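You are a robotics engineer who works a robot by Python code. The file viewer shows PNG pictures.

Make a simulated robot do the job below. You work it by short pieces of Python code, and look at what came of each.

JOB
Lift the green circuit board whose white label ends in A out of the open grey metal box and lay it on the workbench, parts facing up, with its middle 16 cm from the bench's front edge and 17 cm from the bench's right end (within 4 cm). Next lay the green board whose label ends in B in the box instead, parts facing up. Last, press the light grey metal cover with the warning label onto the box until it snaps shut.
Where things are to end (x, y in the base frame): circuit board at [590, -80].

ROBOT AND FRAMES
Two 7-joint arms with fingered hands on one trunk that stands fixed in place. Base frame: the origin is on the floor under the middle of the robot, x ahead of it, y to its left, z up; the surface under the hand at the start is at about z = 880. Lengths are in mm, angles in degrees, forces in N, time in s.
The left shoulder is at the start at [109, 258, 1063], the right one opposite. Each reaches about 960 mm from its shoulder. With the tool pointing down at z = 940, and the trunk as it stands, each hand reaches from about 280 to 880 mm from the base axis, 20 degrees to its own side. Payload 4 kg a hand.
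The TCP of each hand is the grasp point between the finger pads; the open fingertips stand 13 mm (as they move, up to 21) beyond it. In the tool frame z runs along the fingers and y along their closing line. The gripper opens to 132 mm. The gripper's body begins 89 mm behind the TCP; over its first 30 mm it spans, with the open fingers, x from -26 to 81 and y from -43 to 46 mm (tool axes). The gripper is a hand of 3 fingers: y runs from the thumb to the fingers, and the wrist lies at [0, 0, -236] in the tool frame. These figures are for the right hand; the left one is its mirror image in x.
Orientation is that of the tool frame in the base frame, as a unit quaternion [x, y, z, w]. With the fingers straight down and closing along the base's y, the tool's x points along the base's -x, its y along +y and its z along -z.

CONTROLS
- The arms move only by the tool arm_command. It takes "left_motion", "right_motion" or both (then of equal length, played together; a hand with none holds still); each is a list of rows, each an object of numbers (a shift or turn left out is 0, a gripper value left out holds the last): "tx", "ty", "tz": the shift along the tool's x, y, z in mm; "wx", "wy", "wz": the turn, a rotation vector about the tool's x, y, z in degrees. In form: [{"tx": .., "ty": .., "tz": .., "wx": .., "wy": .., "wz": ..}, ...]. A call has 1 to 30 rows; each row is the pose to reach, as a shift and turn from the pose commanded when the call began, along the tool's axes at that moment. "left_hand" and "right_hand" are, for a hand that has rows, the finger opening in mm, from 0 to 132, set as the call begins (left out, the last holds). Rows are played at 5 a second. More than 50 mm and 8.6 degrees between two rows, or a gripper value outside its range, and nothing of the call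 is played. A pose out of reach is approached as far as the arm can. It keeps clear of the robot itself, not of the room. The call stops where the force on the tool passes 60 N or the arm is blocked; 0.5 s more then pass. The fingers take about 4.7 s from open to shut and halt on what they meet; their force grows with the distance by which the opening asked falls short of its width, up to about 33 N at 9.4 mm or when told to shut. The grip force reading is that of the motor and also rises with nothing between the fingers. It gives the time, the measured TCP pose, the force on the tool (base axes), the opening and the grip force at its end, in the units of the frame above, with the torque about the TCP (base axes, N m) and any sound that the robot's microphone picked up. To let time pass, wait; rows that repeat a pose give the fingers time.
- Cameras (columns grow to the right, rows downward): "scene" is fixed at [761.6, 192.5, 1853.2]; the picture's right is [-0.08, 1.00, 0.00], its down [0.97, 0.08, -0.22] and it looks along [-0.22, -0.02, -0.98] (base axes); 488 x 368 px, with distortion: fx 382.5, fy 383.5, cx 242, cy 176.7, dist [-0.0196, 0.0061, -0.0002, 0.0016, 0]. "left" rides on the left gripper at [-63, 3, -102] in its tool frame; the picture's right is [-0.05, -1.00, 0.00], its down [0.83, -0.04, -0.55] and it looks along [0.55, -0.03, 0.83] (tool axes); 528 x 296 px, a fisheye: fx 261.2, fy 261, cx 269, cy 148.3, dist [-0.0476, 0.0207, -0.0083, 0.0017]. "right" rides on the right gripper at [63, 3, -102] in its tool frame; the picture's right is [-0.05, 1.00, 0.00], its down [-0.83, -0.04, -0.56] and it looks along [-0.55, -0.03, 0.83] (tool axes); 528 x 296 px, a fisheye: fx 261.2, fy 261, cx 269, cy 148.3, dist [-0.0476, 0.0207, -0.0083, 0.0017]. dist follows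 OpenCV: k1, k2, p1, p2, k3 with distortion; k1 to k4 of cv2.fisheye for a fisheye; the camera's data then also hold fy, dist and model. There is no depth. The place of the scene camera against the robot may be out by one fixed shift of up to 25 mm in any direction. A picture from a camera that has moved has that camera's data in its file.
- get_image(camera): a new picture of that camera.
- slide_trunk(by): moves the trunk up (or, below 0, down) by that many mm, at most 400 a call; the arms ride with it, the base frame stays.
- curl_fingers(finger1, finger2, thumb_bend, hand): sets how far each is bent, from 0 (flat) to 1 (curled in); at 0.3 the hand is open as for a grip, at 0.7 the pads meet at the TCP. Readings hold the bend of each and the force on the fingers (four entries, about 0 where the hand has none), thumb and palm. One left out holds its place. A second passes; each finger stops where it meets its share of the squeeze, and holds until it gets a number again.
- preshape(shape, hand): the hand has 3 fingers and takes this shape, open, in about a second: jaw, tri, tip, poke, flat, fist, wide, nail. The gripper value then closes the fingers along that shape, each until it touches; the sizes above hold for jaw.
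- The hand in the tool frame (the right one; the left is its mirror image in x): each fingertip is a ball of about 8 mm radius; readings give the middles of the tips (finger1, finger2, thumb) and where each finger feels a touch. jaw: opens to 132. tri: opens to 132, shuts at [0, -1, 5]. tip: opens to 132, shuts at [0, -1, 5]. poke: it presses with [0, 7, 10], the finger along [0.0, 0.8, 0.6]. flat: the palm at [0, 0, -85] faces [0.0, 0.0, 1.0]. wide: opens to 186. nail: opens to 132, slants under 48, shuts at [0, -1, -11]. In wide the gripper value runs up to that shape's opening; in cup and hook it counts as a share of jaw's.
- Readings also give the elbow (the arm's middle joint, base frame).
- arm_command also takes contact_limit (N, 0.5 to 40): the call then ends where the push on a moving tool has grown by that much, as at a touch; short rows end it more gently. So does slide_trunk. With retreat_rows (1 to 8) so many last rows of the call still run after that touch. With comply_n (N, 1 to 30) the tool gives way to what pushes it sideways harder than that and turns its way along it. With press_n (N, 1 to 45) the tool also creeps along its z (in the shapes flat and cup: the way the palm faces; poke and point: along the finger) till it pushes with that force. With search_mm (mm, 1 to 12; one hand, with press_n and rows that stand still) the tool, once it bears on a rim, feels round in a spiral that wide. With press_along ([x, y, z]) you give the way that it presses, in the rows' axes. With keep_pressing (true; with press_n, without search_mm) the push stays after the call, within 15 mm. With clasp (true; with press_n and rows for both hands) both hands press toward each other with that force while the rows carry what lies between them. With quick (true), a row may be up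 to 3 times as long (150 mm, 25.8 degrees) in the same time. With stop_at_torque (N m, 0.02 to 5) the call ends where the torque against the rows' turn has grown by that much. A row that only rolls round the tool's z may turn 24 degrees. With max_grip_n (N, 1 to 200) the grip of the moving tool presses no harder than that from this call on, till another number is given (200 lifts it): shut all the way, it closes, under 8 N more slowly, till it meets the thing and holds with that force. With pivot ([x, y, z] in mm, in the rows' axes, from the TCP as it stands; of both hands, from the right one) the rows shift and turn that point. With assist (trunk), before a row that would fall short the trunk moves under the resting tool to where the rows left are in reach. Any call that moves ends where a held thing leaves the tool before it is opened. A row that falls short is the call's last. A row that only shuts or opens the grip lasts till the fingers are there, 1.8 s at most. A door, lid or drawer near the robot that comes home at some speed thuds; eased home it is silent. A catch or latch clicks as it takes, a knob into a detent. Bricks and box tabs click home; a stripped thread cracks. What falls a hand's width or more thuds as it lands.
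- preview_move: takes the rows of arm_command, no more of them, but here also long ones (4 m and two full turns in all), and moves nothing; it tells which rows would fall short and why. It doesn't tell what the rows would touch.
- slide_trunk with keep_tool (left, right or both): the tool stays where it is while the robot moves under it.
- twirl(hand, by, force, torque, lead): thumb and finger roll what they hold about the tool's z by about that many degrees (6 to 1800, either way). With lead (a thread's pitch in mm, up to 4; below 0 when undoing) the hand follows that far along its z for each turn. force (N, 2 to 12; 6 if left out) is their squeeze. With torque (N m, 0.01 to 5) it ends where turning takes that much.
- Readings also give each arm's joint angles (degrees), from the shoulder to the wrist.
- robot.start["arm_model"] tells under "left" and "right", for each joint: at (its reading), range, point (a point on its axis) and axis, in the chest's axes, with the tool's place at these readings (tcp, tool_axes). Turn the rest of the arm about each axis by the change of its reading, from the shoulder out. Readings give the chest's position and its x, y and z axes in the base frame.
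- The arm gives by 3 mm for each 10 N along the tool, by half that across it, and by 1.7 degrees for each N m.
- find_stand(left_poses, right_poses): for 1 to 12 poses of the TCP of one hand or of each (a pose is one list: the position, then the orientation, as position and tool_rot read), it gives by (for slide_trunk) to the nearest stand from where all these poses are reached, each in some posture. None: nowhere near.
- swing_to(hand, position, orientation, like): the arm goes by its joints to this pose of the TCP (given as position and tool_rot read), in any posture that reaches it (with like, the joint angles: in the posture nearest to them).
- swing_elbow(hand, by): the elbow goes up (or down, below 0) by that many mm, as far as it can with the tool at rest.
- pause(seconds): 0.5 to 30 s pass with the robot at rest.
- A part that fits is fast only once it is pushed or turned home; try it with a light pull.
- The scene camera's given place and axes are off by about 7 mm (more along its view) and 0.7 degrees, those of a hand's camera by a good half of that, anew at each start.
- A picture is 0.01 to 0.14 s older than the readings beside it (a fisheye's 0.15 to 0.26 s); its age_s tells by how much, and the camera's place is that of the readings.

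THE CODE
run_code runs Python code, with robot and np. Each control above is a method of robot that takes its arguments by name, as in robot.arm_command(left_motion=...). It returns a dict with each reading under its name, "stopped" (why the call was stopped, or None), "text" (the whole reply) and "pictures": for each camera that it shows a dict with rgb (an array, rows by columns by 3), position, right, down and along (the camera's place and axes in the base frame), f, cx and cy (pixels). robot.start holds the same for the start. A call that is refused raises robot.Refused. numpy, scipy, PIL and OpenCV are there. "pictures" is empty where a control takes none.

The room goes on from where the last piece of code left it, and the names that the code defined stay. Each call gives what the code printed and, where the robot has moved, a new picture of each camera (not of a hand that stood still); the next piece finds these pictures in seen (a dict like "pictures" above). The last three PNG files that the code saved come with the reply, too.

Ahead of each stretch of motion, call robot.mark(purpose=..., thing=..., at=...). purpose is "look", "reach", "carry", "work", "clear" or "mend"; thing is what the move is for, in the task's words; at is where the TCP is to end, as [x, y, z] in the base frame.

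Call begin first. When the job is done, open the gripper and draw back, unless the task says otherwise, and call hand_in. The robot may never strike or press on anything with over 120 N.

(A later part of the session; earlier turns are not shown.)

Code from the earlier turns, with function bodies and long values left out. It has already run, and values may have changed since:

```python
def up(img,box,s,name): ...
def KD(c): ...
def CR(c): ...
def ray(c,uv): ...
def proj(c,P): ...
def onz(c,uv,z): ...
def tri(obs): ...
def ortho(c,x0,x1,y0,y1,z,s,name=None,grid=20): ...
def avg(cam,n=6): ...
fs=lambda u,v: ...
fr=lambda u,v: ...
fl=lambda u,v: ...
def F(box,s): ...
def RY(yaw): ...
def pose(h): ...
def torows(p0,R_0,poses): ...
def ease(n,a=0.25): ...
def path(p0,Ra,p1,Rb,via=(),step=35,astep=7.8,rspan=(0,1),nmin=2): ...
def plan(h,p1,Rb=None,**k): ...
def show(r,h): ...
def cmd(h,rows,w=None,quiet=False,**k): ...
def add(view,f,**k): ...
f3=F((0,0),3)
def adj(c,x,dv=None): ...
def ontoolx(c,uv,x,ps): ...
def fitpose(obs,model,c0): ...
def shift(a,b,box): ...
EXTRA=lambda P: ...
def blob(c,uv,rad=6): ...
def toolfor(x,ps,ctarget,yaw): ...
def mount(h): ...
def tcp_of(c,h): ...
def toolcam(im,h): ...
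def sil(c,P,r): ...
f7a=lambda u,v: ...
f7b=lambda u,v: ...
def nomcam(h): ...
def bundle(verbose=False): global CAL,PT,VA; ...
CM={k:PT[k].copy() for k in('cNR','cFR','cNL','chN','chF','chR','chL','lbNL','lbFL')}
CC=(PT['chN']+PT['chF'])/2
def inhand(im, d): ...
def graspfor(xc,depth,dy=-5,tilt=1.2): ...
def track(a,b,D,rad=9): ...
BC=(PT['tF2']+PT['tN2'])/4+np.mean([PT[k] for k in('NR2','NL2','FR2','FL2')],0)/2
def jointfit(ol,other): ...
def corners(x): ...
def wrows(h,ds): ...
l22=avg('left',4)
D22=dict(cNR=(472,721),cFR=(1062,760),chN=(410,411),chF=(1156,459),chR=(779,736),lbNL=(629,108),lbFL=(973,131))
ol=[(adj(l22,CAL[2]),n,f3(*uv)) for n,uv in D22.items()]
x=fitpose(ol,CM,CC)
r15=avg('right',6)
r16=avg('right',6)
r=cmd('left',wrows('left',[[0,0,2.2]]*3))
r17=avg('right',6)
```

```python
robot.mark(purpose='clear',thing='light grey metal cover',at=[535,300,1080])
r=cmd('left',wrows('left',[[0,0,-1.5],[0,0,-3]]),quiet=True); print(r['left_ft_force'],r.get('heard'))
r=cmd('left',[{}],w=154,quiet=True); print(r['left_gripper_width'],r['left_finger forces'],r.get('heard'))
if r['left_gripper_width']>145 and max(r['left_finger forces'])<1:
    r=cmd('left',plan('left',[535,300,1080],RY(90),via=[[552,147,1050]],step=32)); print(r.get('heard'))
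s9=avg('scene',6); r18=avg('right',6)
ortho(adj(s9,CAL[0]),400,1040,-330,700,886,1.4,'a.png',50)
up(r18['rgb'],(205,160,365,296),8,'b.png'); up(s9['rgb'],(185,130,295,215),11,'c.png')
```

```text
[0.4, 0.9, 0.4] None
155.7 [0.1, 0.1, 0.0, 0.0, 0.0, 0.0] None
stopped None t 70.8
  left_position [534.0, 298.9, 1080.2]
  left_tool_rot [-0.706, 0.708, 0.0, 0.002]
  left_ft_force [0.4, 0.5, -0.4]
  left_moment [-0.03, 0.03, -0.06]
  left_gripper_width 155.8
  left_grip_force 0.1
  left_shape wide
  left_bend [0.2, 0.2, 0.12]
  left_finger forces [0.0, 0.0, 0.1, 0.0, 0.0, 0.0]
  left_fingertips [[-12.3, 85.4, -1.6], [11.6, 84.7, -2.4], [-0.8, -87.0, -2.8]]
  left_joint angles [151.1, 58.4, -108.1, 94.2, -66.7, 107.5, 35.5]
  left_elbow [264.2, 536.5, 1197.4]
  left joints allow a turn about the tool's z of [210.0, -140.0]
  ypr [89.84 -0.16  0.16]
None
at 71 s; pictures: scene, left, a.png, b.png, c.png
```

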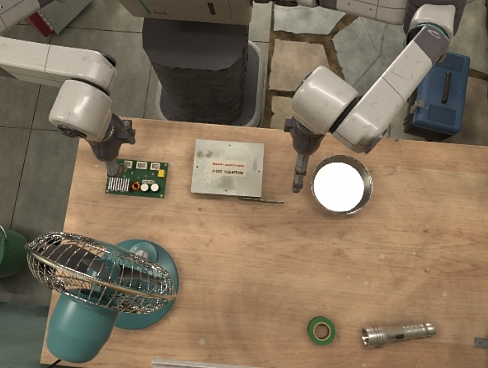

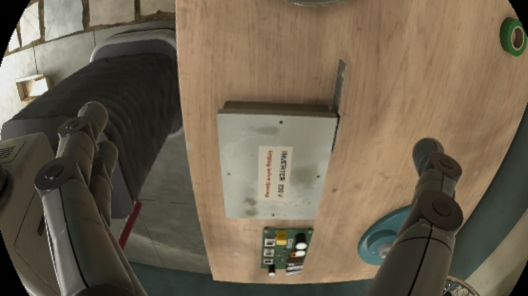

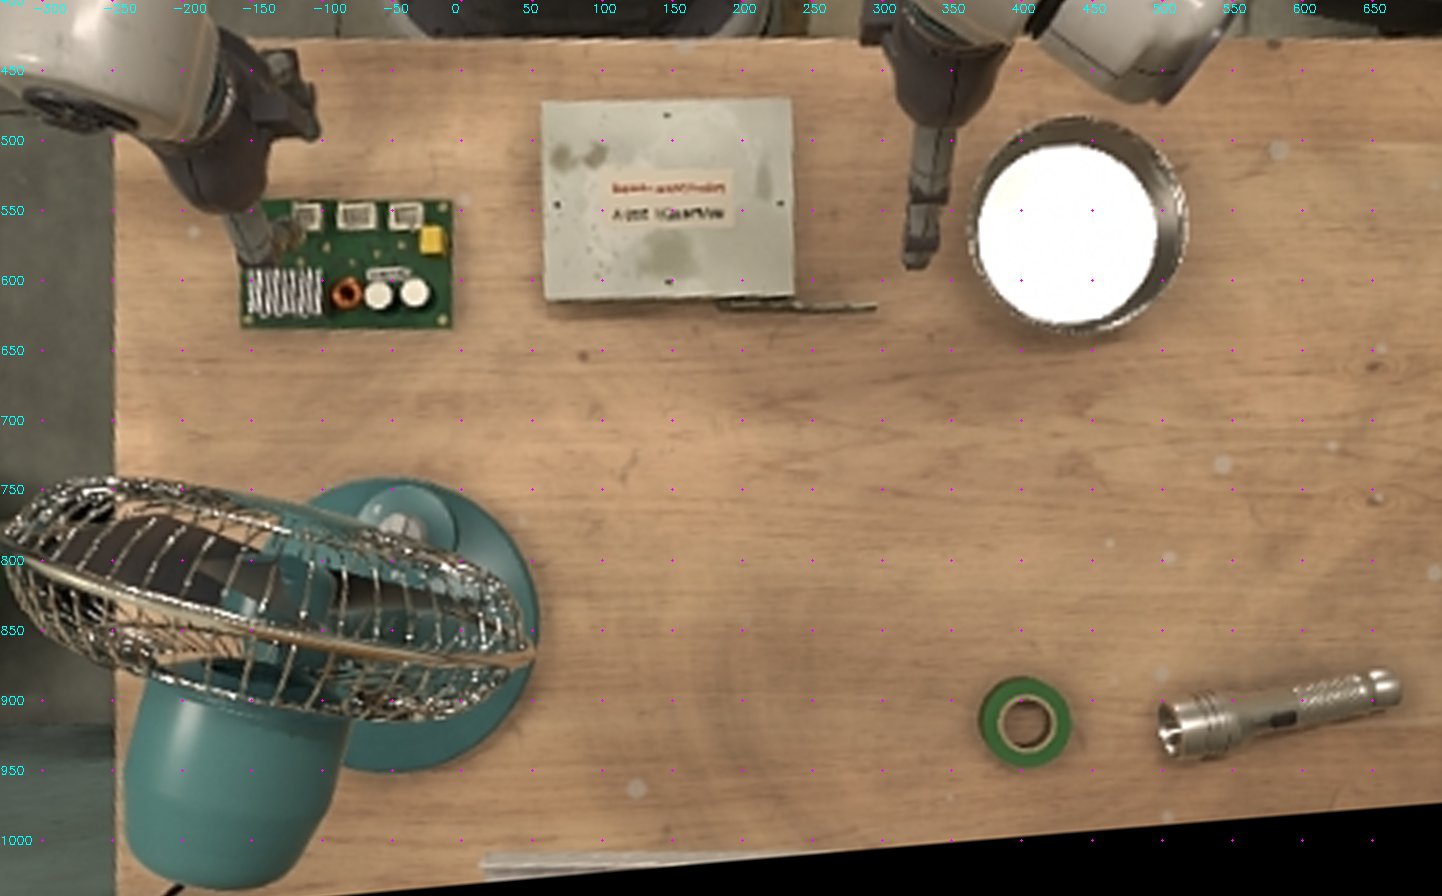

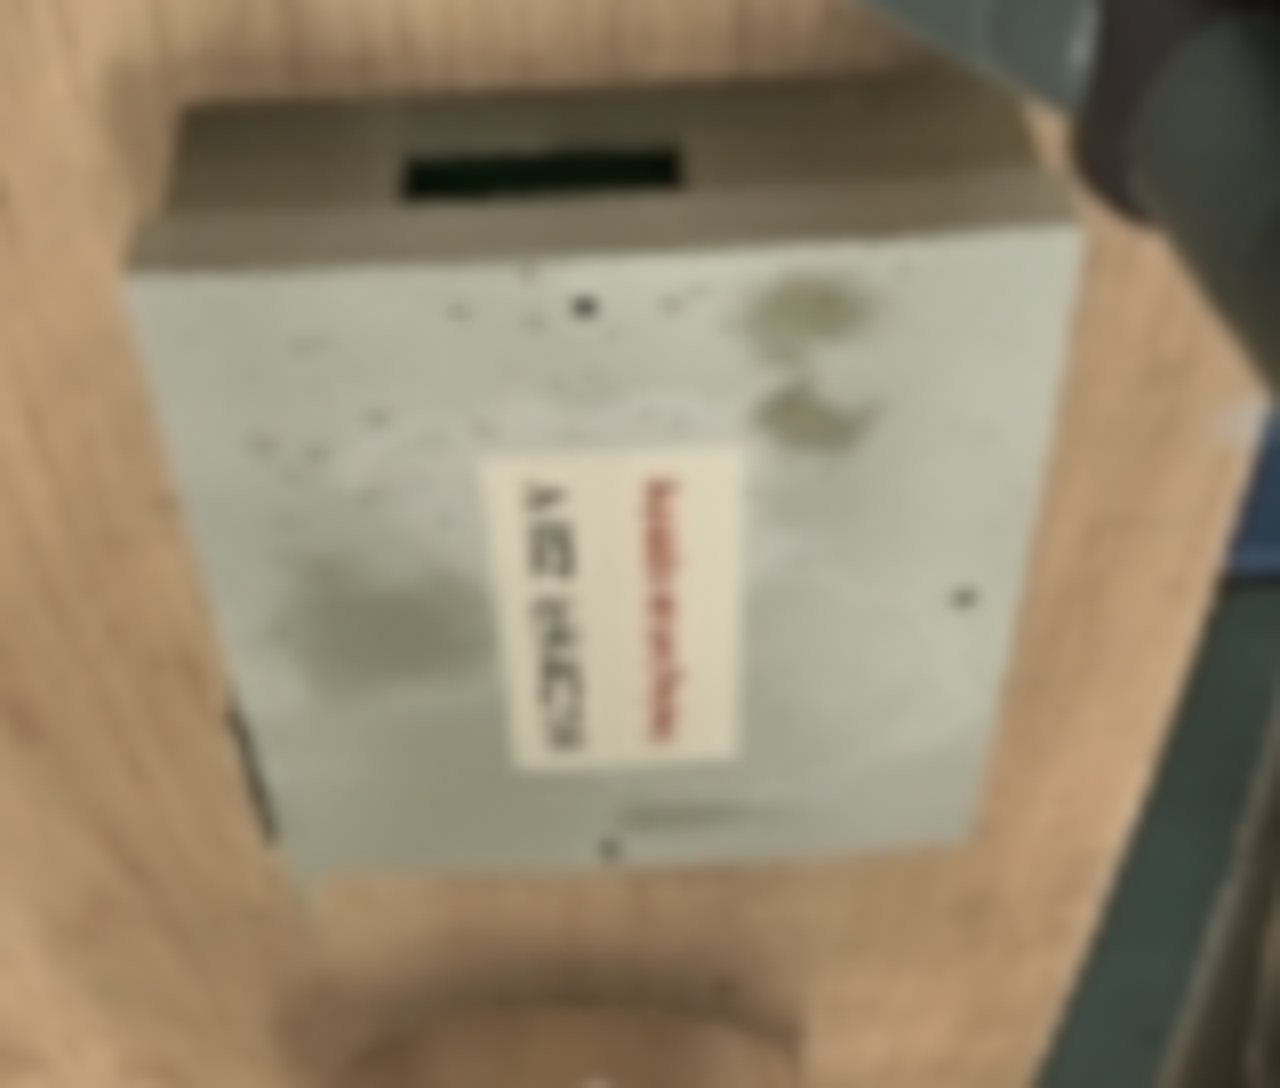

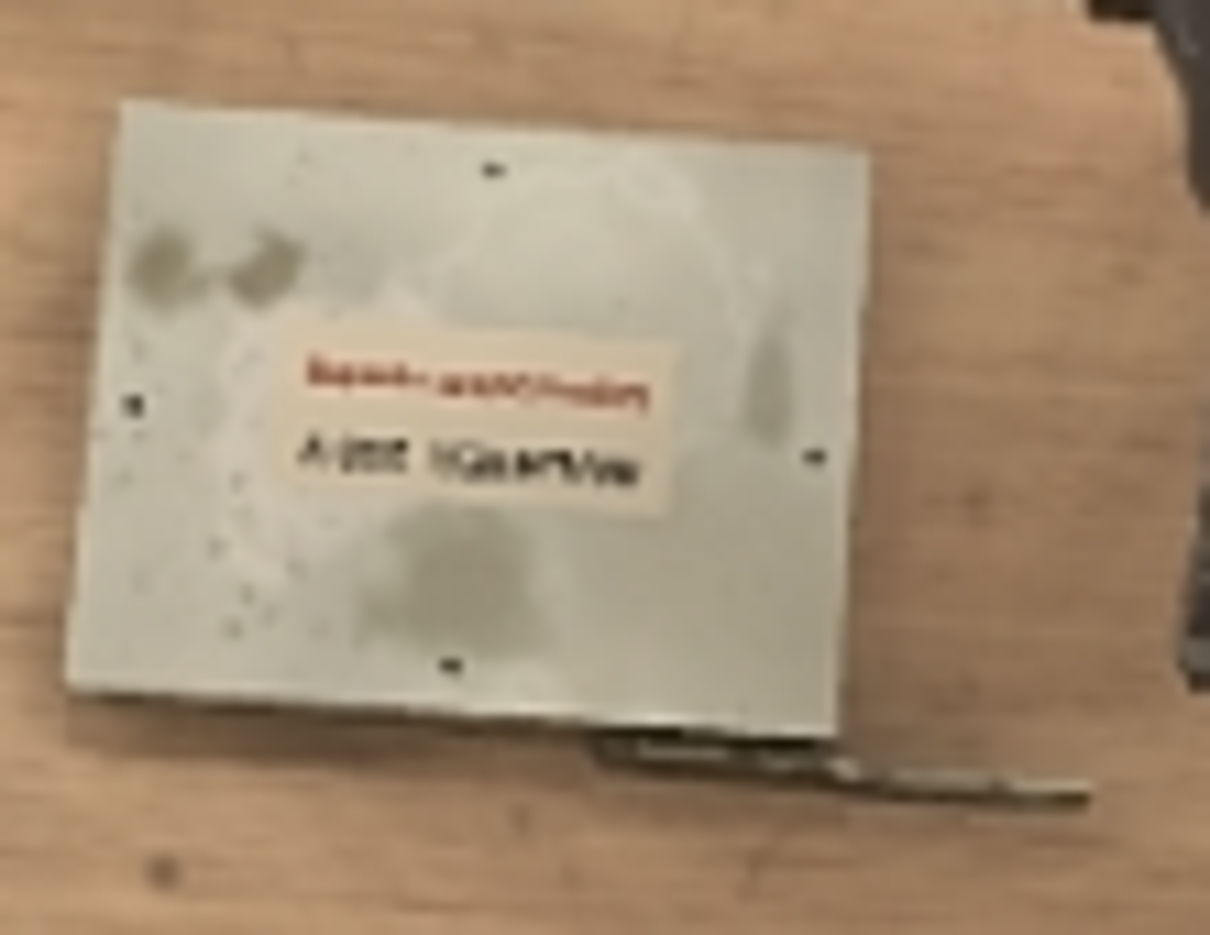

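Request:
hand_in()

```text
Handed in.
```

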